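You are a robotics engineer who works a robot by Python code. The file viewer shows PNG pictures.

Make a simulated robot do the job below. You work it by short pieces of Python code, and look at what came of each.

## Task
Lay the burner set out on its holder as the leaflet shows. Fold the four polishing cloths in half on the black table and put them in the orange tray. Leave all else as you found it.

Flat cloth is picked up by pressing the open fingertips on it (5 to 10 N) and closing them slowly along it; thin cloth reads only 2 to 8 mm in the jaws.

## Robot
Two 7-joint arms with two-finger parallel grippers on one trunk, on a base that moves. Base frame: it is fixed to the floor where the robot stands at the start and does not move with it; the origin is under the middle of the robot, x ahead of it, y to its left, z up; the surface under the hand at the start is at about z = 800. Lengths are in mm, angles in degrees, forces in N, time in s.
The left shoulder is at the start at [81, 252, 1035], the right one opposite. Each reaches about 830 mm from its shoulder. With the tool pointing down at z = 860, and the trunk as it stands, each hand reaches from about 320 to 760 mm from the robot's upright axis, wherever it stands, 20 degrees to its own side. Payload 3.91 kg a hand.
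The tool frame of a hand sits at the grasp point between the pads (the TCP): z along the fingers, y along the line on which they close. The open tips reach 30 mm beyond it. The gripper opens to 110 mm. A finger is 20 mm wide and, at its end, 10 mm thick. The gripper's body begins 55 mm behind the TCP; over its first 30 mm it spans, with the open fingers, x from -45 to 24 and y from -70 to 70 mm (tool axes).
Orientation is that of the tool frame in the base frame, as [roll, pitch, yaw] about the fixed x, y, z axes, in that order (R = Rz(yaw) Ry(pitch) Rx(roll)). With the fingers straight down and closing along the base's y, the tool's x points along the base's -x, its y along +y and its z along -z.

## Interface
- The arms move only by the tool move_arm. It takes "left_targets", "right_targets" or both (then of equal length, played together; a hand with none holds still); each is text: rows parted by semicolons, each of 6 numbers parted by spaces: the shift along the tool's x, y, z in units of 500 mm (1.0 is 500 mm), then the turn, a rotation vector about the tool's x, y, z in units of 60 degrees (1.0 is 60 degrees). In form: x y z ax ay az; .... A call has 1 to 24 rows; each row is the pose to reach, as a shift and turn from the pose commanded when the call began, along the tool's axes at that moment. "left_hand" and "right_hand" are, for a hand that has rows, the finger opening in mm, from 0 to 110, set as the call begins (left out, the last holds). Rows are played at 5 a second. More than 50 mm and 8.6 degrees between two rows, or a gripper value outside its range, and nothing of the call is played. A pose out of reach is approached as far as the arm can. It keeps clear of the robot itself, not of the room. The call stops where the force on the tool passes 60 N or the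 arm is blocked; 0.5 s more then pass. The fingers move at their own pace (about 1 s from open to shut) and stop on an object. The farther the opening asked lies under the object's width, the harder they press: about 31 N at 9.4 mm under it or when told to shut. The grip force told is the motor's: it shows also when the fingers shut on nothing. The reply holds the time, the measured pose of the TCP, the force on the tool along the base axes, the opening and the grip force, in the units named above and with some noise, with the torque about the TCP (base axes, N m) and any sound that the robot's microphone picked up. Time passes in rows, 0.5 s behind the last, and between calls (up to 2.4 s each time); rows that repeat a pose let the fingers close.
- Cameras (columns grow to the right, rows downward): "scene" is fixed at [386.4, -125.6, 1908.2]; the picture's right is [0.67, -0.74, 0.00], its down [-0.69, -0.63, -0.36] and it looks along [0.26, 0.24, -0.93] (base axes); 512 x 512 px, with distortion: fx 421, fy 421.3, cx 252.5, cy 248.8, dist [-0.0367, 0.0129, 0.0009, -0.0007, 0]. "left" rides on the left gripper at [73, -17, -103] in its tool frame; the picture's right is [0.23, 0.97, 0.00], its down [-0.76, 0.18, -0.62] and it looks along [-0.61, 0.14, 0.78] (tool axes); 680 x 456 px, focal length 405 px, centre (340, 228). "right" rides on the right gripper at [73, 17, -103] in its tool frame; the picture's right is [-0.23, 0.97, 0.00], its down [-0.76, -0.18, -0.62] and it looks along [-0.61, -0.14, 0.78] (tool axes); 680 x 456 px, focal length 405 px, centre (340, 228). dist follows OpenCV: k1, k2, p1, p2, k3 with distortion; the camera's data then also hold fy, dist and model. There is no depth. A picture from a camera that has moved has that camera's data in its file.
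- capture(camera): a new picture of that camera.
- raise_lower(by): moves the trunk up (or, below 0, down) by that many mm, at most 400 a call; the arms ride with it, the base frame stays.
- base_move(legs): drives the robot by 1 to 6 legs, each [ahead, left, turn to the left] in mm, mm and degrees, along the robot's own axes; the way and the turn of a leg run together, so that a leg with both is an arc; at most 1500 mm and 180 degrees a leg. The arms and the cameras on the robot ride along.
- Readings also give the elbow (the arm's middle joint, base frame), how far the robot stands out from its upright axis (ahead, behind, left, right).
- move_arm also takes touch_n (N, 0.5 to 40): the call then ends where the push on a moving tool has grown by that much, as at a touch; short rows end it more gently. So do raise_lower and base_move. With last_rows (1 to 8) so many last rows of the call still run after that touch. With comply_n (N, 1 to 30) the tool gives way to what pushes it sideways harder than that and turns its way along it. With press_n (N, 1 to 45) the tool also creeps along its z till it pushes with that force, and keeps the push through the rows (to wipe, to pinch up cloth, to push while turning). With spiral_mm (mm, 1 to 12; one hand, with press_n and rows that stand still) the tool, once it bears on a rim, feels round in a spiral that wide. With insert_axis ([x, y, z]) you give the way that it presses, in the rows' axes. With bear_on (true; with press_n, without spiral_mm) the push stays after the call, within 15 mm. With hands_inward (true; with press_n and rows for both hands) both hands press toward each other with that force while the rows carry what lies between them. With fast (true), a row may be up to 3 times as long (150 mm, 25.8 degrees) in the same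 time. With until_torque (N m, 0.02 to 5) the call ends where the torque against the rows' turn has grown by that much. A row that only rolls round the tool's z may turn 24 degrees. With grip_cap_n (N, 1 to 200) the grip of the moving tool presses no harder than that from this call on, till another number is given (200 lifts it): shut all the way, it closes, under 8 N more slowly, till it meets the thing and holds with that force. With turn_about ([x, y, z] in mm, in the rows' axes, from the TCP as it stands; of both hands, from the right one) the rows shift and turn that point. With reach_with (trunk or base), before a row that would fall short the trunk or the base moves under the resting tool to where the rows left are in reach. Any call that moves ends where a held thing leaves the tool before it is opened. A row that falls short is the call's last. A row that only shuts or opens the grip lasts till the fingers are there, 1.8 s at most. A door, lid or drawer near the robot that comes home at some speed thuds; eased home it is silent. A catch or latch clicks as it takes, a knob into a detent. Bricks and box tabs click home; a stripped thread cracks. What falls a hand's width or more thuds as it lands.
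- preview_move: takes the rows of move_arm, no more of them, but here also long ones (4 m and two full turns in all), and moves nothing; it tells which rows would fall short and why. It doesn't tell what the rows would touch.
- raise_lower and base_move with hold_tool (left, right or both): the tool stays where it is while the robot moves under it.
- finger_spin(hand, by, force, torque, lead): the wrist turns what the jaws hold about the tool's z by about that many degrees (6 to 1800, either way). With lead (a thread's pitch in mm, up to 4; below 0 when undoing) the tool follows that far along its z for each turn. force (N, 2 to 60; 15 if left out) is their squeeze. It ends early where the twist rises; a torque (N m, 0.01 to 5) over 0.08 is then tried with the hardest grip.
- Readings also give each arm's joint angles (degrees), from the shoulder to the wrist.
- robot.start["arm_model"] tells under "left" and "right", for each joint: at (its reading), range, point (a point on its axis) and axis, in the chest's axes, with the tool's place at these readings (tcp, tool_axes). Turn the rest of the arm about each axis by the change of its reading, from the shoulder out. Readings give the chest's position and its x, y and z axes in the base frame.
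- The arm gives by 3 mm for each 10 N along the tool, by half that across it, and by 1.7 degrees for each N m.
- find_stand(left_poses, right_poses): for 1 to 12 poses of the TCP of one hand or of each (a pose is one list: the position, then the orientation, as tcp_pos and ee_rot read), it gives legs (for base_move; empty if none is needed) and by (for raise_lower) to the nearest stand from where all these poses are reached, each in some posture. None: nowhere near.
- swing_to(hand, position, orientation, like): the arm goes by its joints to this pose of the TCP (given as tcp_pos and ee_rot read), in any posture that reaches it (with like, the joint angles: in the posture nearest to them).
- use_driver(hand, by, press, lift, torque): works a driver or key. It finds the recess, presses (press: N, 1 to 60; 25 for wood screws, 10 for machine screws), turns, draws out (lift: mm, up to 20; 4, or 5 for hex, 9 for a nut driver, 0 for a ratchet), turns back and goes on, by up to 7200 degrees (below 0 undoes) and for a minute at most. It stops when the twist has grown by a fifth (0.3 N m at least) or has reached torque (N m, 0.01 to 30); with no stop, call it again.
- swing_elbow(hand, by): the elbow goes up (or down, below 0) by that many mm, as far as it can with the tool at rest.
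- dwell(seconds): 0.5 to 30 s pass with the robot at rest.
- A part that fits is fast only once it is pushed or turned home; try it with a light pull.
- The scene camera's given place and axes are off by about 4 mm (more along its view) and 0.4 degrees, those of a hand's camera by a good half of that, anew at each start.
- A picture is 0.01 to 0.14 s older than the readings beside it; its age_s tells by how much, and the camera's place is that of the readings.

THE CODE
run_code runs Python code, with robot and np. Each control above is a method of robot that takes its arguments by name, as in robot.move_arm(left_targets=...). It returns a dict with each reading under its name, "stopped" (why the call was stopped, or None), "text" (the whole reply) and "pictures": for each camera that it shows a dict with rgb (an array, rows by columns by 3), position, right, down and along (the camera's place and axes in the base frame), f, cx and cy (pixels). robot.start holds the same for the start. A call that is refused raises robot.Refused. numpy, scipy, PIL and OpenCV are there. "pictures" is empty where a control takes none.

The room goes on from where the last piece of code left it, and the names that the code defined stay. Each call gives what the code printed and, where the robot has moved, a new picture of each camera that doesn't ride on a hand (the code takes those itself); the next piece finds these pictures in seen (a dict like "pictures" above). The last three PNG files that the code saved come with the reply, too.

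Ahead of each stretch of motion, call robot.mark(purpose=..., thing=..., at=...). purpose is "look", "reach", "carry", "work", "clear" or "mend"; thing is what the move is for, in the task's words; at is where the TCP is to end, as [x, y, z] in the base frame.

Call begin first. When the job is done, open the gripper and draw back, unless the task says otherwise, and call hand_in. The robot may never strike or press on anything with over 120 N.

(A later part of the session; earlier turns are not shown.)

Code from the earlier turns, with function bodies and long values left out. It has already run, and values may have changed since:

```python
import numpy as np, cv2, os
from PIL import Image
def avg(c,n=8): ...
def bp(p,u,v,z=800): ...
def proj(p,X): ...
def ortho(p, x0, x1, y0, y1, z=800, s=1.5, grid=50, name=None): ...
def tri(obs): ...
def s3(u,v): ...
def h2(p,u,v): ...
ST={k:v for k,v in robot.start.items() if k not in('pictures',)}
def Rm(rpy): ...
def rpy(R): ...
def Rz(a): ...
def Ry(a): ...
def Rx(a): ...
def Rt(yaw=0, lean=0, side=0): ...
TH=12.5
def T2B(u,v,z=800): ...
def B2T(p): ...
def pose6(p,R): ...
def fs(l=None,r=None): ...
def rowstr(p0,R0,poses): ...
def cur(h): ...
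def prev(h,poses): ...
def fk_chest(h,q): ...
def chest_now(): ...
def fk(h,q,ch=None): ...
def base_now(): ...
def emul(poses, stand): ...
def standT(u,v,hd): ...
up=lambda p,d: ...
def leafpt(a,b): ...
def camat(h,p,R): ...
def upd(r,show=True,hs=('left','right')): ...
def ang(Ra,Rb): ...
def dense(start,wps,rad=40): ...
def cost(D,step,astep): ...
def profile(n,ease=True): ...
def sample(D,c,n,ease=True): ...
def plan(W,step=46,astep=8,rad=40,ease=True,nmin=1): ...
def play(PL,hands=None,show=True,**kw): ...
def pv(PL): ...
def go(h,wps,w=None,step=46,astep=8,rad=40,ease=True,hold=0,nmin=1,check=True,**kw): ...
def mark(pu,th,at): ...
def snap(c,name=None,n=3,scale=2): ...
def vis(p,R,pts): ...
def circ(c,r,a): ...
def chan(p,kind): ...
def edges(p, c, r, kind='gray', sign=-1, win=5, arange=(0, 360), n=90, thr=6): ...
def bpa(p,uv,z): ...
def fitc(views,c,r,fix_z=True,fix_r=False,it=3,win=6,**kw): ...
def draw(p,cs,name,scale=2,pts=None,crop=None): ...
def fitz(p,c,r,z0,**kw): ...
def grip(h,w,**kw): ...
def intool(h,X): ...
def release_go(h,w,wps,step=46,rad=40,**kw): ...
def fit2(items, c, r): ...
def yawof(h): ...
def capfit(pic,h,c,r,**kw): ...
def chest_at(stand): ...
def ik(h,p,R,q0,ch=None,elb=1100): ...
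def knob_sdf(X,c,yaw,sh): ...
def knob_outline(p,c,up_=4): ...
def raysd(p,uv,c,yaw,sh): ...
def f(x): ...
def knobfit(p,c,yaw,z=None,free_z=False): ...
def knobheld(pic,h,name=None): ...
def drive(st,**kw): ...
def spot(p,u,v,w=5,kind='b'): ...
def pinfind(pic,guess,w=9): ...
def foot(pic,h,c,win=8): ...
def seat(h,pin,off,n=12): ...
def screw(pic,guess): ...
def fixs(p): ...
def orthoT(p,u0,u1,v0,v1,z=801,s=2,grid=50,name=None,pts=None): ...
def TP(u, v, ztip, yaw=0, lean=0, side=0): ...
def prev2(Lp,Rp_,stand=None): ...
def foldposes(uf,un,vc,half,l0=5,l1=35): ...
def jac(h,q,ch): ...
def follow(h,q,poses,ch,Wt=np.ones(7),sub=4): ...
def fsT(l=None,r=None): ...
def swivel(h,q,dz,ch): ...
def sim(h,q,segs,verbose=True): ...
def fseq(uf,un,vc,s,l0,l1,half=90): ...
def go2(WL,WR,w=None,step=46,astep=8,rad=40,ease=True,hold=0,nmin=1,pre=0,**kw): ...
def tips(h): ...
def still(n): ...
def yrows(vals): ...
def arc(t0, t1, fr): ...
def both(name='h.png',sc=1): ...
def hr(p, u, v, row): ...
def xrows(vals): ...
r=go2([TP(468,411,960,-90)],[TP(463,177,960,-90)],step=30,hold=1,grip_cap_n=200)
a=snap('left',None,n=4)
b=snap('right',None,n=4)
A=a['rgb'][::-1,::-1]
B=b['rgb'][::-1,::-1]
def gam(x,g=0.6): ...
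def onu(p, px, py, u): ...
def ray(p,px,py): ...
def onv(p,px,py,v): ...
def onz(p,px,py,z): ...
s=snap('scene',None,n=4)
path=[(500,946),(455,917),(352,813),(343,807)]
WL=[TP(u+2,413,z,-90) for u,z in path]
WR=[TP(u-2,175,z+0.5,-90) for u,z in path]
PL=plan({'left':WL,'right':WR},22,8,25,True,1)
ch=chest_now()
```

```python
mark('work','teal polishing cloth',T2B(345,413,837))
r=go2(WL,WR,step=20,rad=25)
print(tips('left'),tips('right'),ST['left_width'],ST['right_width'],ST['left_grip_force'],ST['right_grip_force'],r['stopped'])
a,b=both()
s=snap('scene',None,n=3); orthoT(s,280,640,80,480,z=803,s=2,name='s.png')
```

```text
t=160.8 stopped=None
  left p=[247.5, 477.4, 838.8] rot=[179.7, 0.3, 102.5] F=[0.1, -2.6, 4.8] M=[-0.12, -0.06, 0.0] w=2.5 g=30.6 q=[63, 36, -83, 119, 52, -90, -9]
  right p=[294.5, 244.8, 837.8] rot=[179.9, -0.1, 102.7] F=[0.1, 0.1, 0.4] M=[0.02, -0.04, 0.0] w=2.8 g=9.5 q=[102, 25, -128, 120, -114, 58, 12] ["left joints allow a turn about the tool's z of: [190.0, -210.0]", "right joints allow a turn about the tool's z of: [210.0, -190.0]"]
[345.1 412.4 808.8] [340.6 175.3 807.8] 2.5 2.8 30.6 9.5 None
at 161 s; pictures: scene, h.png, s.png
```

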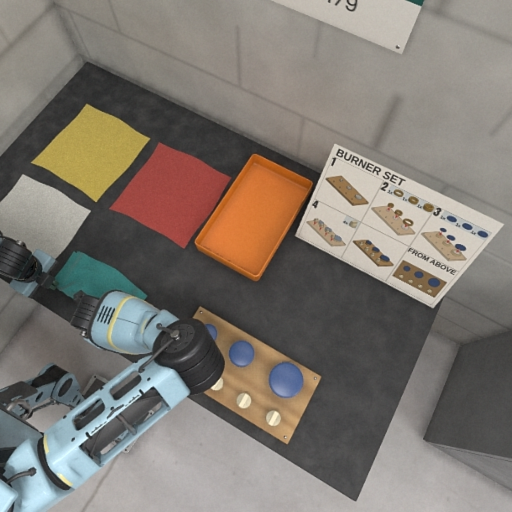

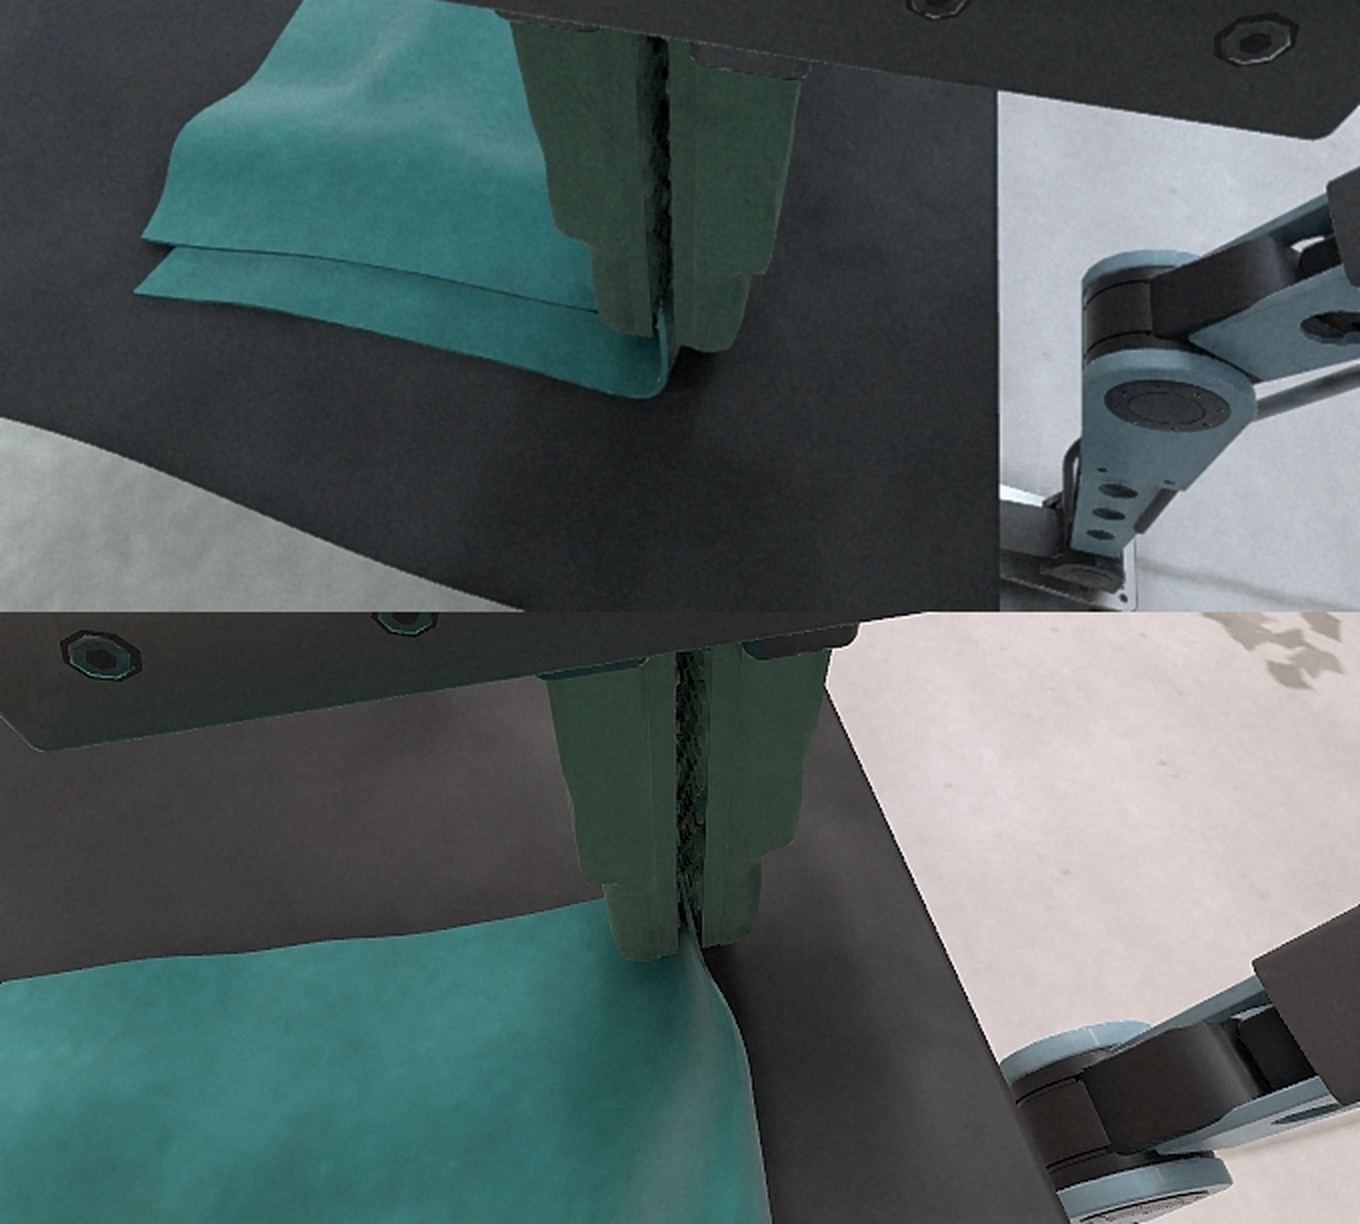

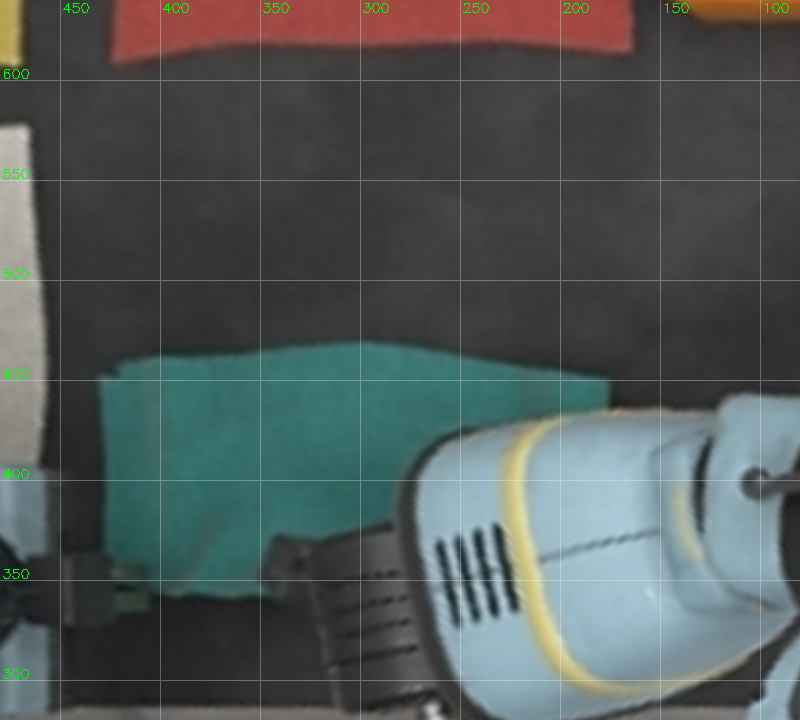

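```python
print(ST['chest position'],ST['chest axes'],ST['stands out'],ST['trunk travel left (down, up)'],base_now())
```

```text
[-27.4, 293.7, 1235.7] [[0.9454, 0.2113, -0.248], [-0.2181, 0.9759, 0.0002], [0.2421, 0.0539, 0.9688]] [400.0, 280.0, 490.0, 450.0] [-484.0, 31.0] [-40.8 292.6  12.4]
at 161 s; pictures: none, as the robot has not moved
```

```python
def pair(cu,cv,z,ang,sp,vt=0):
    # crease centre (cu,cv), ang = 0: crease along v (left hand at +v), ang=90: right hand far. vt: V tilt (fingers point outward>0)
    d=Rz(ang)@[0,1,0]*sp/2
    vl,vr=(vt,vt) if np.isscalar(vt) else vt
    return (TP(cu+d[0],cv+d[1],z,-90+ang,-vl),TP(cu-d[0],cv-d[1],z,-90+ang,vr))
l,r_=pair(400,294,807,0,200,10); print(B2T(l[0]),B2T(r_[0]))
def pairs(L): 
    P_=[pair(*x) for x in L]; return [p[0] for p in P_],[p[1] for p in P_]
def rel(stand,cu,cv):
    pass
def t2t(stT,stT0,cu,cv):
    # table point (cu,cv) at stand stT -> where it is if the robot stands at stT0
    d=Rz(stT0[2]-stT[2])@[cu-stT[0],cv-stT[1],0]; return d[0]+stT0[0],d[1]+stT0[1]
now=(*B2T(base_now()[:2])[:2],base_now()[2]-TH); print(now)
def traytest(stT,sp,cu=780,vt=0,verbose=True):
    a=now[2]-stT[2]
    c0=t2t(stT,now,cu,115)
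    seq=[(343,294,807,0,sp,vt),(400,294,950,0,sp,vt)]
    for s in (0.33,0.66,1): seq.append((400+(c0[0]-400)*s,294+(c0[1]-294)*s,950+50*s,(90+a)*s,sp,vt))
    for v,z in ((115,945),(75,918),(-25,815)): seq.append((*t2t(stT,now,cu,v),z,90+a,sp,vt))
    L,R=pairs(seq)
    t=prev2(L,R)
    print(stT,sp,cu,vt,t)
    if verbose:
        for h,W in (('left',L),('right',R)):
            for q_,el,e in follow(h,np.array(ST[h+'_joint angles']),W,chest_now())[-4:]: print('   ',h,q_.round(),B2T(el).round(),round(e,1))
for st in ((230,130,15),(230,170,10),(210,170,20),(245,130,5)):
    traytest(st,200)
```

```text
[400.  388.8 836.5] [400.  199.2 836.5]
(np.float64(23.5), np.float64(294.5), np.float64(-0.09999999999999964))
(230, 130, 15) 200 780 0 left hand would fall short: row 8 (row 8: the arm would meet the robot's body; short by 136.0 mm and 0.0 degrees; no clear posture reaches the last pose from here; it does with the base 0.0 mm ahead and -200.0 to the left; with reach_with the robot looks for a place from which the rows are in reach)
    left [  84.  -13.  -66.   72.   61. -109.   61.] [ 359.  443. 1133.] 0.0
    left [  80.  -12.  -70.   71.   58. -104.   60.] [ 351.  448. 1107.] 0.0
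    left [ 79. -19. -73.  62.  56. -99.  59.] [ 335.  411. 1105.] 0.0
    left [ 74. -48. -77.   9.  50. -75.  44.] [ 234.  279. 1133.] 19.3
    right [ 111.   19. -108.   55.  -76.   81. -130.] [ 380.  -38. 1260.] 0.0
    right [ 106.   18. -109.   54.  -77.   76. -131.] [ 382.  -33. 1231.] 0.0
    right [ 105.   23. -110.   58.  -79.   73. -132.] [ 373.  -65. 1222.] 0.0
    right [  95.   32. -112.   57.  -81.   63. -140.] [ 348. -112. 1171.] 0.0
(230, 170, 10) 200 780 0 left hand would fall short: row 8 (row 8: the arm would meet the robot's body; short by 144.0 mm and 0.0 degrees; no clear posture reaches the last pose from here; it does with the base 0.0 mm ahead and -100.0 to the left and the trunk moved by -150.0; with reach_with the robot looks for a place from which the rows are in reach)
    left [  84.  -14.  -66.   71.   61. -109.   65.] [ 358.  441. 1133.] 0.0
    left [  80.  -13.  -70.   70.   58. -104.   64.] [ 350.  445. 1107.] 0.0
    left [ 79. -20. -72.  60.  55. -99.  62.] [ 334.  407. 1108.] 0.0
    left [ 68. -30. -75.  47.  48. -88.  62.] [ 281.  354. 1074.] 58.5
    right [ 110.   15. -107.   51.  -76.   82. -136.] [ 384.  -20. 1256.] 0.0
    right [ 105.   14. -108.   49.  -77.   77. -137.] [ 386.  -14. 1227.] 0.0
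    right [ 104.   20. -109.   53.  -79.   74. -138.] [ 379.  -45. 1217.] 0.0
    right [  94.   27. -111.   49.  -80.   64. -149.] [ 358.  -86. 1163.] 0.0
(210, 170, 20) 200 780 0 left hand would fall short: row 5, 6, 7, 8 (row 5: the arm would meet the robot's body; short by 40.0 mm and 8.0 degrees; no clear posture reaches the last pose from here; it does with the base 0.0 mm ahead and -300.0 to the left; with reach_with the robot looks for a place from which the rows are in reach)
    left [  89.  -29.  -67.   50.   60. -103.   52.] [ 328.  362. 1167.] 0.0
    left [ 84. -28. -71.  48.  57. -98.  51.] [ 321.  363. 1141.] 0.0
    left [ 83. -39. -73.  30.  56. -90.  46.] [ 286.  315. 1153.] 0.0
    left [ 77. -51. -58.  15.  51. -80.  67.] [ 233.  271. 1158.] 98.1
    right [ 113.   31. -110.   63.  -76.   80. -131.] [ 354. -108. 1267.] 0.0
    right [ 108.   31. -111.   61.  -77.   75. -131.] [ 358. -104. 1240.] 0.0
    right [ 106.   35. -113.   64.  -79.   72. -133.] [ 344. -129. 1229.] 0.0
    right [  96.   42. -114.   59.  -80.   61. -144.] [ 316. -163. 1179.] 0.0
(245, 130, 5) 200 780 0 left hand would fall short: row 8 (row 8: the arm would meet the robot's body; short by 40.0 mm and 0.0 degrees; no clear posture reaches the last pose from here; it does with the base -71.0 mm ahead and -71.0 to the left and the trunk moved by -150.0; it does with the tool turned by [-15.0, -2.0, 0.0] degrees about the base axes; with reach_with the robot looks for a place from which the rows are in reach)
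    left [  81.   -0.  -64.   88.   63. -113.   72.] [ 366.  516. 1111.] 0.0
    left [  77.    1.  -68.   87.   59. -108.   70.] [ 356.  522. 1086.] 0.0
    left [  76.   -5.  -70.   79.   57. -104.   70.] [ 349.  486. 1081.] 0.0
    left [ 71. -27. -77.  41.  50. -85.  61.] [ 299.  370. 1082.] 0.0
    right [ 108.    0. -105.   37.  -76.   84. -139.] [ 389.   67. 1245.] 0.0
    right [ 103.   -1. -106.   35.  -77.   80. -140.] [ 389.   75. 1214.] 0.0
    right [ 102.    6. -108.   42.  -78.   76. -140.] [ 390.   34. 1206.] 0.0
    right [  93.   15. -110.   42.  -81.   66. -148.] [ 376.  -19. 1154.] 0.0
at 161 s; pictures: scene
```

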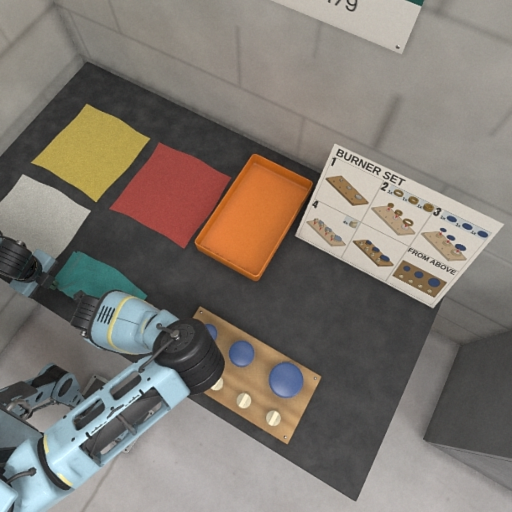

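```python
def traymargin(stT,sp,cu=780,vt=0):
    a=now[2]-stT[2]
    c0=t2t(stT,now,cu,115)
    seq=[(343,294,807,0,sp,vt),(400,294,950,0,sp,vt)]
    for s in (0.33,0.66,1): seq.append((400+(c0[0]-400)*s,294+(c0[1]-294)*s,950+50*s,(90+a)*s,sp,vt))
    for v,z in ((115,945),(75,918),(-25,815)): seq.append((*t2t(stT,now,cu,v),z,90+a,sp,vt))
    L,R=pairs(seq); t=prev2(L,R)
    ql=np.array([x[0] for x in follow('left',np.array(ST['left_joint angles']),L,chest_now())])
    qr=np.array([x[0] for x in follow('right',np.array(ST['right_joint angles']),R,chest_now())])
    print(stT,sp,vt,'L q2min %d q4min %d q6min %d | R q4min %d q7min %d'%(ql[:,1].min(),ql[:,3].min(),ql[:,5].min(),qr[:,3].min(),qr[:,6].min()),t[:110])
for u in (200,230):
  for v in (20,60,90):
    for hd in (5,12,20):
        traymargin((u,v,hd),200)
```

```text
(200, 20, 5) 200 0 L q2min -8 q4min 57 q6min -111 | R q4min -154 q7min -224 right hand would fall short: row 5, 6, 7, 8 (row 5: the arm is stretched; short by 75.0 mm and 19.0 degrees; t
(200, 20, 12) 200 0 L q2min -19 q4min 45 q6min -110 | R q4min -26 q7min -165 left hand would fall short: row 8 (row 8: the arm would meet the robot's body; short by 5.0 mm and 0.0 degrees
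(200, 20, 20) 200 0 L q2min -35 q4min 21 q6min -109 | R q4min -18 q7min -171 left hand would fall short: row 8 (row 8: the arm would meet the robot's body; short by 78.0 mm and 0.0 degree
(200, 60, 5) 200 0 L q2min -16 q4min 47 q6min -111 | R q4min -11 q7min -170 right hand would fall short: row 5, 6, 7, 8 (row 5: the arm is stretched; short by 55.0 mm and 15.0 degrees; t
(200, 60, 12) 200 0 L q2min -29 q4min 29 q6min -110 | R q4min -44 q7min -175 left hand would fall short: row 8 (row 8: the arm would meet the robot's body; short by 50.0 mm and 0.0 degree
(200, 60, 20) 200 0 L q2min -55 q4min -14 q6min -109 | R q4min 31 q7min -140 left hand would fall short: row 8 (row 8: the arm would meet the robot's body; short by 127.0 mm and 0.0 degre
(200, 90, 5) 200 0 L q2min -24 q4min 35 q6min -110 | R q4min -35 q7min -176 left hand would fall short: row 8 (row 8: the arm would meet the robot's body; short by 24.0 mm and 0.0 degree
(200, 90, 12) 200 0 L q2min -37 q4min 18 q6min -110 | R q4min 13 q7min -155 left hand would fall short: row 8 (row 8: the arm would meet the robot's body; short by 85.0 mm and 0.0 degree
(200, 90, 20) 200 0 L q2min -45 q4min 13 q6min -109 | R q4min 41 q7min -141 left hand would fall short: row 7, 8 (row 7: the arm would meet the robot's body; short by 20.0 mm and 0.0 deg
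(230, 20, 5) 200 0 L q2min -5 q4min 67 q6min -113 | R q4min -29 q7min -167 right hand would fall short: row 5, 6, 7, 8 (row 5: the arm is stretched; short by 48.0 mm and 13.0 degrees; t
(230, 20, 12) 200 0 L q2min -14 q4min 57 q6min -111 | R q4min -13 q7min -167 right hand would fall short: row 5, 6 (row 5: the arm is stretched; short by 16.0 mm and 5.0 degrees; another 
(230, 20, 20) 200 0 L q2min -25 q4min 44 q6min -110 | R q4min 37 q7min -130 left hand would fall short: row 8 (row 8: the arm would meet the robot's body; short by 46.0 mm and 0.0 degree
(230, 60, 5) 200 0 L q2min -12 q4min 58 q6min -113 | R q4min -30 q7min -166 right hand would fall short: row 5, 6, 7, 8 (row 5: the arm is stretched; short by 28.0 mm and 8.0 degrees; th
(230, 60, 12) 200 0 L q2min -22 q4min 47 q6min -111 | R q4min 19 q7min -142 left hand would fall short: row 8 (row 8: the arm would meet the robot's body; short by 24.0 mm and 0.0 degree
(230, 60, 20) 200 0 L q2min -36 q4min 28 q6min -110 | R q4min 50 q7min -131 left hand would fall short: row 8 (row 8: the arm would meet the robot's body; short by 94.0 mm and 0.0 degree
(230, 90, 5) 200 0 L q2min -18 q4min 49 q6min -112 | R q4min 0 q7min -166 left hand would fall short: row 8 (row 8: the arm would meet the robot's body; short by 3.0 mm and 0.0 degrees
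(230, 90, 12) 200 0 L q2min -30 q4min 35 q6min -111 | R q4min 35 q7min -141 left hand would fall short: row 8 (row 8: the arm would meet the robot's body; short by 60.0 mm and 0.0 degree
(230, 90, 20) 200 0 L q2min -46 q4min 12 q6min -110 | R q4min 56 q7min -133 left hand would fall short: row 8 (row 8: the arm would meet the robot's body; short by 132.0 mm and 0.0 degre
at 161 s; pictures: scene
```

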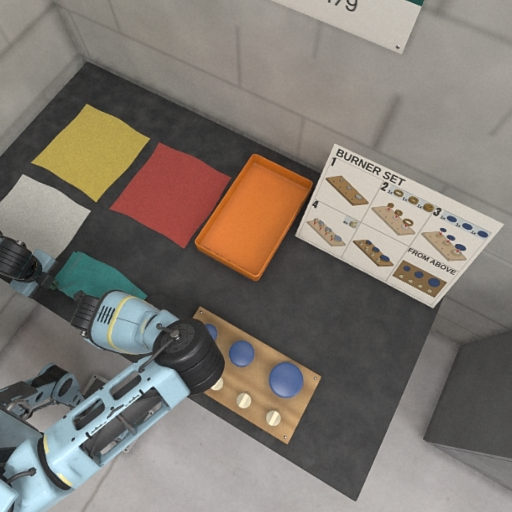

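```python
for vt in ((-10,10),(-15,15),(0,10)):
  for st in ((230,20,0),(230,50,0),(230,80,0),(225,30,6),(225,55,6)):
        traymargin(st,200,780,vt)
```

```text
(230, 20, 0) 200 (-10, 10) L q2min 3 q4min 82 q6min -110 | R q4min -47 q7min -172 right hand would fall short: row 5, 6, 7, 8 (row 5: the arm would meet the robot's body; short by 49.0 mm and 
(230, 50, 0) 200 (-10, 10) L q2min -1 q4min 77 q6min -110 | R q4min -17 q7min -164 right hand would fall short: row 5, 6, 7 (row 5: the arm is stretched; short by 27.0 mm and 8.0 degrees; anoth
(230, 80, 0) 200 (-10, 10) L q2min -6 q4min 70 q6min -111 | R q4min 2 q7min -151 right hand would fall short: row 5, 6 (row 5: the arm is stretched; short by 8.0 mm and 2.0 degrees; another p
(225, 30, 6) 200 (-10, 10) L q2min -5 q4min 72 q6min -108 | R q4min 26 q7min -136 right hand would fall short: row 5, 6 (row 5: the arm is stretched; short by 11.0 mm and 3.0 degrees; another 
(225, 55, 6) 200 (-10, 10) L q2min -9 q4min 67 q6min -109 | R q4min 20 q7min -139 every row is in reach
(230, 20, 0) 200 (-15, 15) L q2min 4 q4min 86 q6min -109 | R q4min -13 q7min -163 right hand would fall short: row 5, 6, 7 (row 5: the arm would meet the robot's body; short by 35.0 mm and 10.
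(230, 50, 0) 200 (-15, 15) L q2min 0 q4min 80 q6min -110 | R q4min -18 q7min -171 right hand would fall short: row 5, 6 (row 5: the arm would meet the robot's body; short by 11.0 mm and 3.0 de
(230, 80, 0) 200 (-15, 15) L q2min -5 q4min 74 q6min -110 | R q4min 29 q7min -134 every row is in reach
(225, 30, 6) 200 (-15, 15) L q2min -4 q4min 77 q6min -107 | R q4min 25 q7min -132 every row is in reach
(225, 55, 6) 200 (-15, 15) L q2min -8 q4min 72 q6min -108 | R q4min 37 q7min -127 every row is in reach
(230, 20, 0) 200 (0, 10) L q2min 0 q4min 73 q6min -113 | R q4min -47 q7min -172 left hand would fall short: row 8 (row 8: the arm would meet the other arm; short by 73.0 mm and 0.0 degrees; 
(230, 50, 0) 200 (0, 10) L q2min -4 q4min 67 q6min -113 | R q4min -17 q7min -164 left hand would fall short: row 8 (row 8: the arm would meet the other arm; short by 112.0 mm and 0.0 degrees;
(230, 80, 0) 200 (0, 10) L q2min -9 q4min 60 q6min -113 | R q4min 2 q7min -151 left hand would fall short: row 6 (row 6: the arm would meet the other arm; short by 47.0 mm and 0.0 degrees; 
(225, 30, 6) 200 (0, 10) L q2min -8 q4min 62 q6min -112 | R q4min 26 q7min -136 right hand would fall short: row 5, 6 (row 5: the arm is stretched; short by 11.0 mm and 3.0 degrees; another 
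(225, 55, 6) 200 (0, 10) L q2min -13 q4min 56 q6min -112 | R q4min 20 q7min -139 every row is in reach
at 161 s; pictures: scene
```

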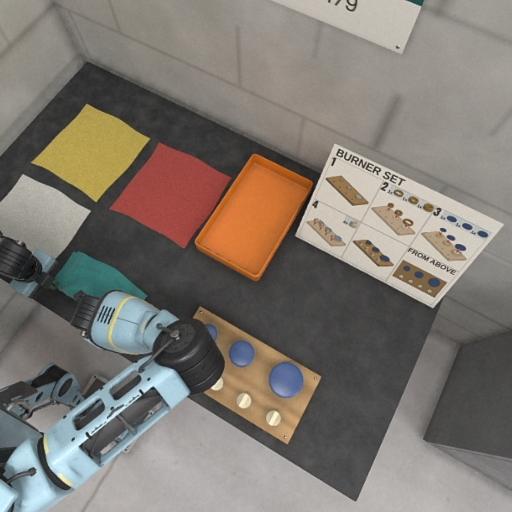

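```python
mark('clear','teal polishing cloth',cur('left')[0])
r=upd(robot.move_arm(left_targets='0 0 0 0 0 0; 0 0 -0.004 0 0 0',right_targets='0 0 0 0 0 0; 0 0 -0.004 0 0 0',left_hand=34.,right_hand=34.))
print(tips('left'),tips('right'),ST['left_width'],ST['right_width'])
a,b=both()
```

```text
t=162.9 stopped=None
  left p=[247.5, 479.1, 839.5] rot=[179.9, -0.1, 102.5] F=[-0.2, -0.1, -0.1] M=[0.01, -0.02, -0.01] w=34.4 g=0.3 q=[63, 36, -83, 119, 52, -91, -9]
  right p=[294.9, 244.9, 839.1] rot=[179.9, -0.1, 102.1] F=[0.0, -0.2, 0.1] M=[0.03, 0.0, 0.01] w=33.8 g=0.0 q=[102, 26, -128, 120, -114, 58, 12] ["left joints allow a turn about the tool's z of: [190.0, -210.0]", "right joints allow a turn about the tool's z of: [210.0, -190.0]"]
[345.4 414.2 809.5] [341.  175.3 809.1] 34.4 33.8
at 163 s; pictures: scene, h.png
```

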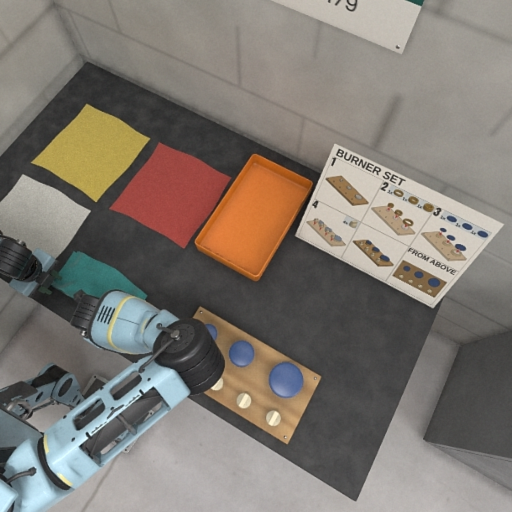

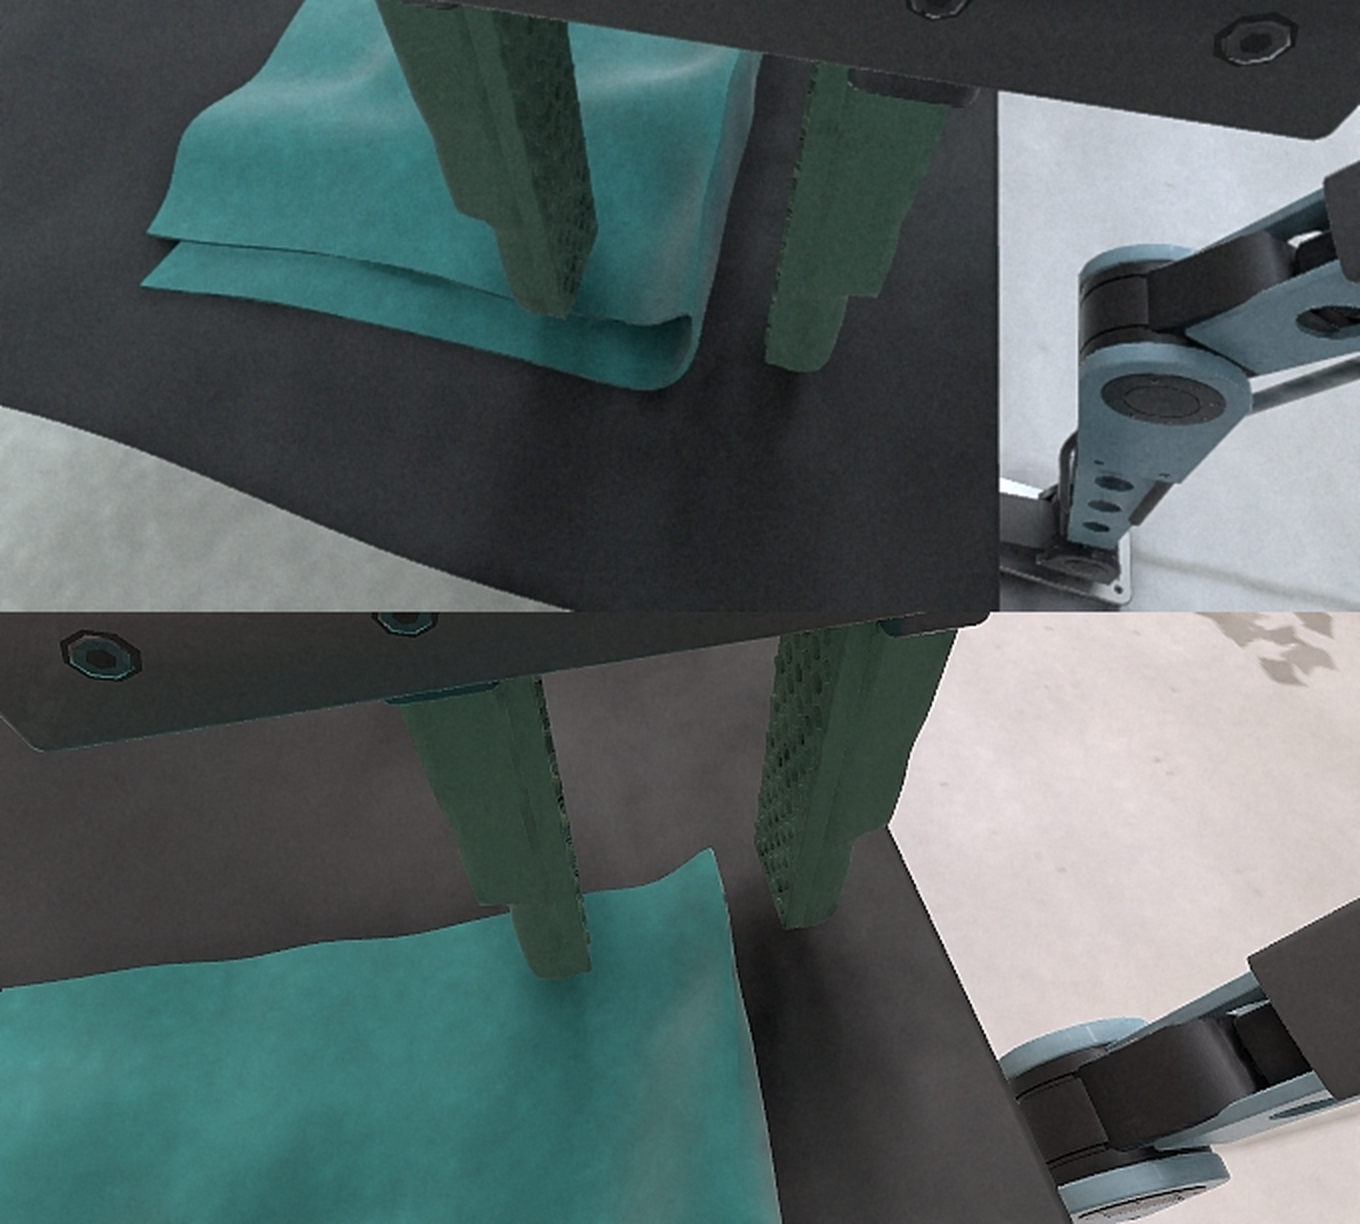

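```python
def U(px,py,k=0): return px/2,(py-612*k)/2+150
for z in (806,811,816):
    print(z,'L',[onz(a,*U(*p),z)[:2].tolist() for p in ((688,315),(700,230),(720,130),(735,55))],'R',[onz(b,*U(*p,1),z)[:2].tolist() for p in ((712,850),(733,950),(752,1060),(778,1220))])
print('L corners',onz(a,*U(147,233),803),onz(a,*U(140,287),801),onz(a,*U(650,390),801), 'R edge',onz(b,*U(300,945,1),803),onz(b,*U(600,890,1),804))
print('near side at the table',[onz(a,*U(*p),802)[:2].tolist() for p in ((705,300),(735,150),(762,60))])
oa=orthoT(a,300,480,300,450,z=803,s=4,grid=20); ob=orthoT(b,300,480,130,280,z=803,s=4,grid=20)
Image.fromarray(np.hstack([oa,ob])).save('o.png')
```

```text
806 L [[342.3, 418.7], [344.1, 400.0], [345.3, 373.6], [346.4, 350.0]] R [[331.4, 164.1], [333.2, 185.6], [335.6, 205.3], [338.6, 228.7]]
811 L [[341.8, 421.2], [343.5, 403.2], [344.7, 377.8], [345.7, 355.1]] R [[332.3, 167.1], [334.1, 187.9], [336.4, 206.9], [339.3, 229.4]]
816 L [[341.2, 423.7], [342.9, 406.4], [344.0, 382.0], [345.1, 360.2]] R [[333.3, 170.2], [335.0, 190.1], [337.2, 208.4], [340.0, 230.1]]
L corners [453.5 424.1 803. ] [448.8 434.5 801. ] [346.2 432.2 801. ] R edge [410.7 164.3 803. ] [354.4 166.6 804. ]
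near side at the table [[340.3, 412.8], [341.5, 375.2], [340.3, 346.2]]
at 163 s; pictures: o.png
```

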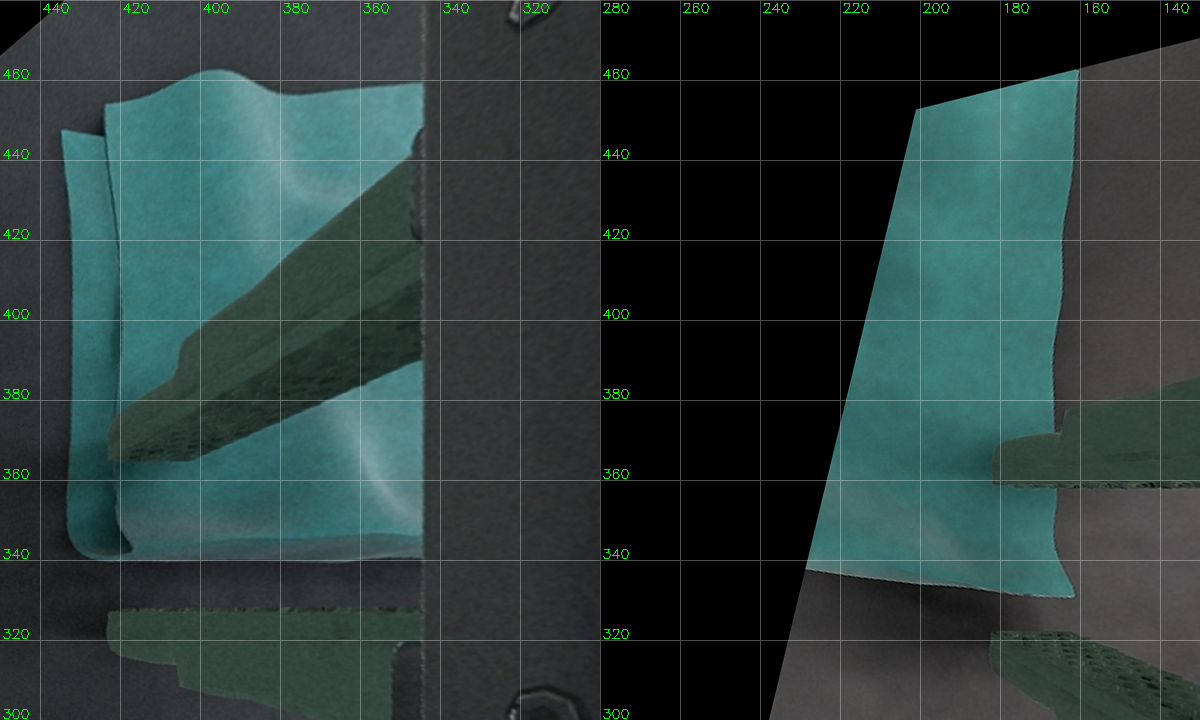

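```python
LEAN=14
WL=[TP(345,407,812,-90,LEAN/2),TP(345,399,806,-90,LEAN)]; WR=[TP(340,187,811,-90,LEAN/2),TP(339,199,806.5,-90,LEAN)]
for h,W in (('left',WL),('right',WR)):
    for q_,el,e in follow(h,np.array(ST[h+'_joint angles']),W,chest_now()): print(h,q_.round(),B2T(el).round(),round(e,1))
elL=B2T(follow('left',np.array(ST['left_joint angles']),WL,chest_now())[-1][1])
assert elL[1]<775
mark('reach','teal polishing cloth',WL[-1][0])
r=go2(WL,WR,step=20,astep=6,rad=8)
print(tips('left'),tips('right'))
a,b=both()
```

```text
left [ 61.  39. -80. 121.  54. -84. -11.] [ 262.  731. 1044.] 0.0
left [ 59.  42. -79. 121.  54. -76. -15.] [ 247.  744. 1042.] 0.0
right [ 102.   18. -127.  117. -109.   65.   14.] [ 380.  -39. 1202.] 0.0
right [ 101.   11. -127.  111. -104.   70.   15.] [ 387.    3. 1196.] 0.0
t=164.0 stopped=None
  left p=[249.1, 472.1, 834.9] rot=[179.9, 13.8, 102.1] F=[-0.2, -0.2, -0.1] M=[0.02, -0.03, 0.01] w=34.4 g=0.2 q=[58, 42, -79, 120, 54, -76, -15]
  right p=[286.2, 275.1, 836.7] rot=[179.9, 13.9, 102.5] F=[-0.1, -0.3, 0.2] M=[0.06, 0.0, 0.01] w=33.8 g=0.2 q=[101, 11, -126, 112, -104, 71, 15] ["left joints allow a turn about the tool's z of: [190.0, -240.0]", "right joints allow a turn about the tool's z of: [180.0, -190.0]"]
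[345.4 399.8 805.8] [339.  199.4 807.6]
at 164 s; pictures: scene, h.png
```

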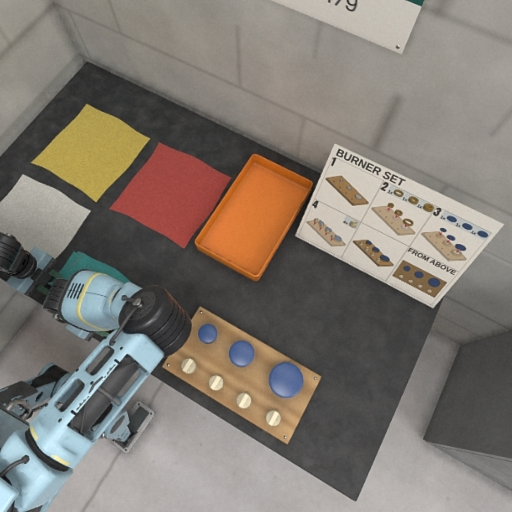

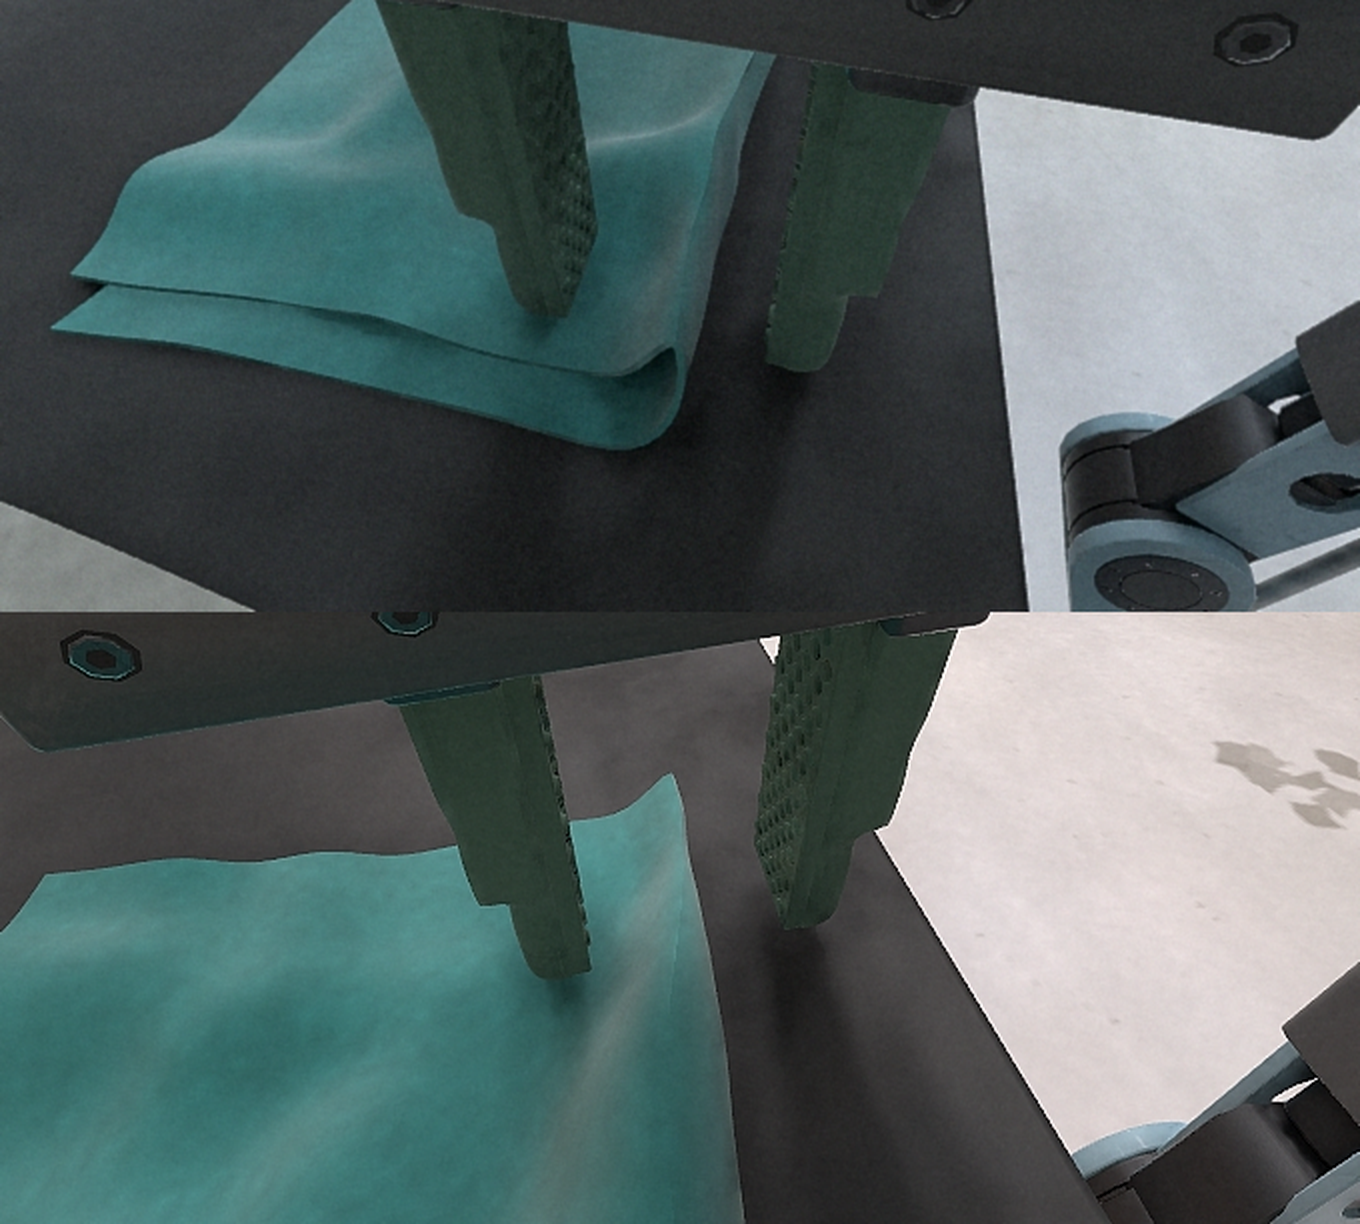

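```python
r=upd(robot.move_arm(left_targets='0 0 0 0 0 0; 0 0 0 0 0 0',right_targets='0 0 0.002 0 0 0; 0 0 0.002 0 0 0',left_hand=0.,right_hand=0.,grip_cap_n=30))
print(tips('left'),tips('right'))
a,b=both()
```

```text
t=165.0 stopped=None
  left p=[248.4, 471.2, 835.1] rot=[180.0, 13.8, 102.1] F=[-0.5, -0.3, 0.3] M=[0.06, -0.05, 0.02] w=2.5 g=30.7 q=[58, 42, -79, 121, 54, -76, -15]
  right p=[286.3, 274.5, 835.2] rot=[-180.0, 13.9, 102.5] F=[-0.2, 0.0, 0.8] M=[0.01, 0.02, 0.01] w=1.9 g=30.7 q=[101, 11, -126, 112, -105, 71, 15] ["left joints allow a turn about the tool's z of: [190.0, -240.0]", "right joints allow a turn about the tool's z of: [180.0, -190.0]"]
[344.4 399.1 806. ] [338.9 198.8 806.1]
at 165 s; pictures: scene, h.png
```

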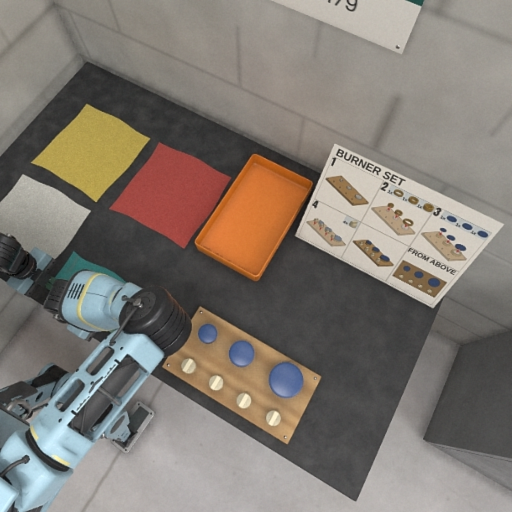

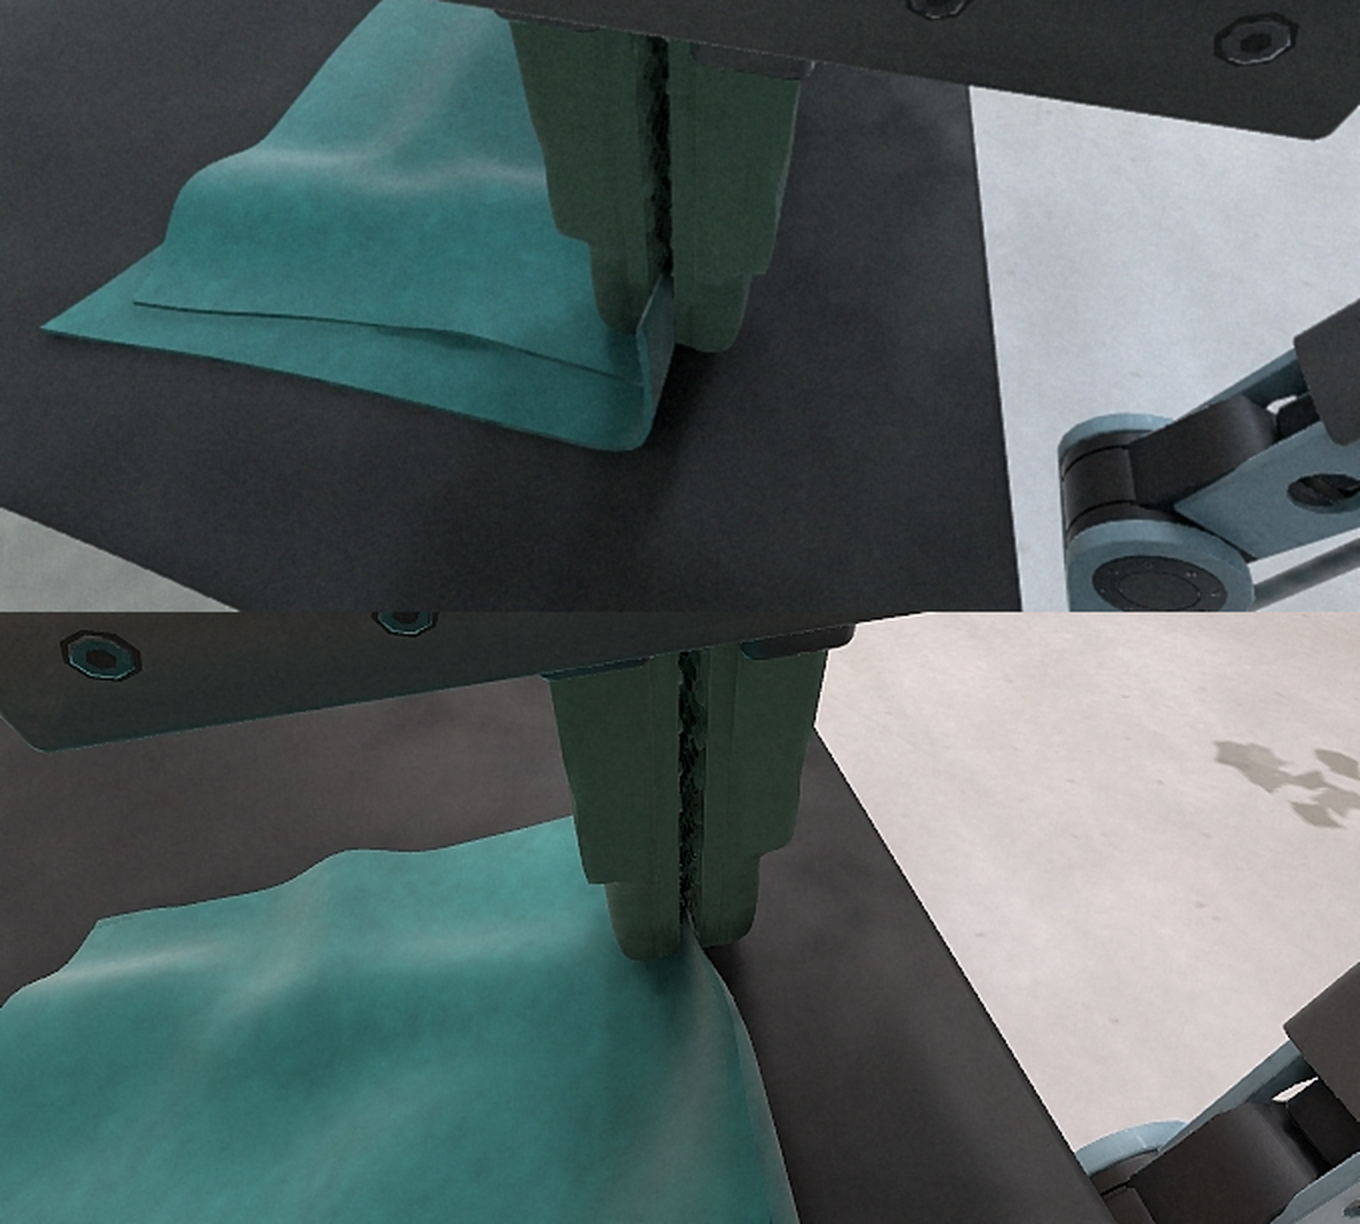

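```python
TRAY=(220,68,6); CU=782; SP=200
def nowT(): b=base_now(); t=B2T(b[:2]); return (t[0],t[1],b[2]-TH)
def carry_seq(c,z1=1005,stT=None,ang0=0,vt=(-LEAN,LEAN),sp=SP,fwd=(60,)):
    stT=stT or TRAY; now=nowT(); a=now[2]-stT[2]; c0=t2t(stT,now,CU,112)
    seq=[(c[0]+45,c[1],865,ang0,sp,vt),(c[0]+85,c[1],945,ang0+3,sp,vt)]
    p0=np.array([c[0]+85,c[1]])
    for s in (0.2,0.4,0.6,0.8,1):
        p=p0+(np.array(c0)-p0)*s; seq.append((p[0],p[1],955+(z1-955)*min(1,s*1.3),ang0+3+(90+a-ang0-3)*s,sp,vt))
    tail=[(*t2t(stT,now,CU,v),z,90+a,sp,vt) for v,z in ((115,945),(75,918),(-28,815))]
    return seq,tail
seq,tail=carry_seq((341.7,299),ang0=-1.5)
L,R=pairs(seq+tail); print(prev2(L,R))
for h,W in (('left',L),('right',R)):
    for q_,el,e in follow(h,np.array(ST[h+'_joint angles']),W,chest_now()): print('   ',h,q_.round(),B2T(el).round(),round(e,1))
WL,WR=pairs(seq); PL=plan({'left':WL,'right':WR},36,7,30,True,1); print(len(PL['left']),pv(PL))
print([round(np.linalg.norm((l[0]+l[1]@[0,0,30])-(r[0]+r[1]@[0,0,30]))) for l,r in zip(PL['left'],PL['right'])])
```

```text
every row is in reach
    left [ 66.  40. -74. 119.  65. -81. -19.] [ 275.  738. 1069.] 0.0
    left [ 75.  39. -68. 117.  75. -89. -16.] [ 303.  731. 1104.] 0.0
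    left [ 76.  37. -66. 120.  72. -92.   4.] [ 311.  723. 1108.] 0.0
    left [ 77.  33. -66. 120.  68. -95.  23.] [ 324.  702. 1107.] 0.0
    left [  79.   26.  -66.  117.   64. -100.   42.] [ 341.  669. 1108.] 0.0
    left [  81.   19.  -66.  111.   61. -105.   58.] [ 358.  626. 1112.] 0.0
    left [  82.   10.  -67.  101.   56. -108.   71.] [ 368.  578. 1115.] 0.0
    left [  77.   12.  -71.  100.   51. -101.   70.] [ 355.  587. 1087.] 0.0
    left [ 76.   6. -74.  94.  48. -99.  71.] [ 353.  552. 1077.] 0.0
    left [ 70. -12. -82.  66.  40. -84.  70.] [ 321.  447. 1052.] 0.0
    right [ 108.   14. -122.  109.  -95.   74.    7.] [ 386.  -13. 1236.] 0.0
    right [ 116.   16. -116.  106.  -86.   79.   -5.] [ 380.  -26. 1284.] 0.0
    right [ 117.   16. -114.   97.  -87.   80.  -29.] [ 379.  -22. 1291.] 0.0
    right [ 116.   13. -113.   86.  -88.   79.  -53.] [ 382.   -9. 1288.] 0.0
    right [ 115.   10. -111.   74.  -88.   77.  -77.] [ 386.   13. 1281.] 0.0
    right [ 113.    5. -109.   59.  -87.   75. -102.] [ 389.   44. 1269.] 0.0
    right [ 109.   -3. -106.   40.  -85.   74. -130.] [ 387.   90. 1248.] 0.0
    right [ 103.   -6. -108.   36.  -87.   69. -130.] [ 385.  103. 1213.] 0.0
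    right [ 102.    2. -110.   46.  -89.   66. -128.] [ 390.   58. 1207.] 0.0
    right [  94.   14. -113.   51.  -93.   54. -131.] [ 379.  -10. 1160.] 0.0
18 every row is in reach
[200, 200, 200, 200, 199, 198, 198, 198, 198, 198, 198, 198, 198, 198, 198, 198, 199, 200]
at 165 s; pictures: scene
```

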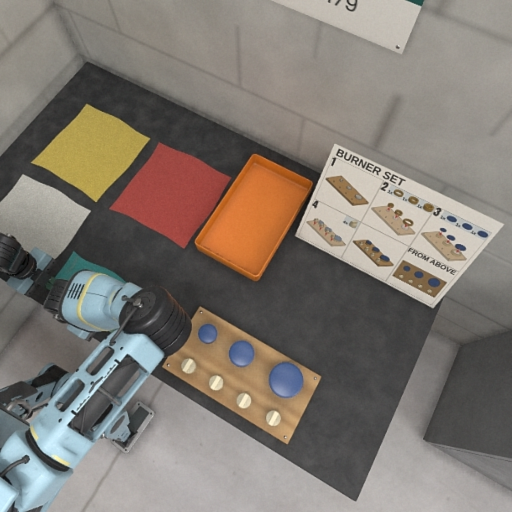

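```python
mark('carry','teal polishing cloth',T2B(682,-28,845))
r=play(PL)
print(tips('left'),tips('right'))
a,b=both()
```

```text
t=169.2 stopped=None
  left p=[407.0, 387.9, 1034.2] rot=[-179.9, 13.9, -173.6] F=[-0.9, 0.1, 0.1] M=[-0.03, -0.12, -0.04] w=2.5 g=30.9 q=[89, 13, -74, 101, 63, -101, 75]
  right p=[605.2, 411.8, 1033.2] rot=[-179.6, 13.9, -173.0] F=[-0.2, -0.1, 0.1] M=[0.04, -0.02, -0.02] w=1.9 g=30.6 q=[108, -4, -106, 38, -86, 74, -131] ["left joints allow a turn about the tool's z of: [250.0, -100.0]", "right joints allow a turn about the tool's z of: [300.0, -40.0]"]
[ 488.5  289.8 1005.1] [ 687.1  270.2 1004.1]
at 169 s; pictures: scene, h.png
```

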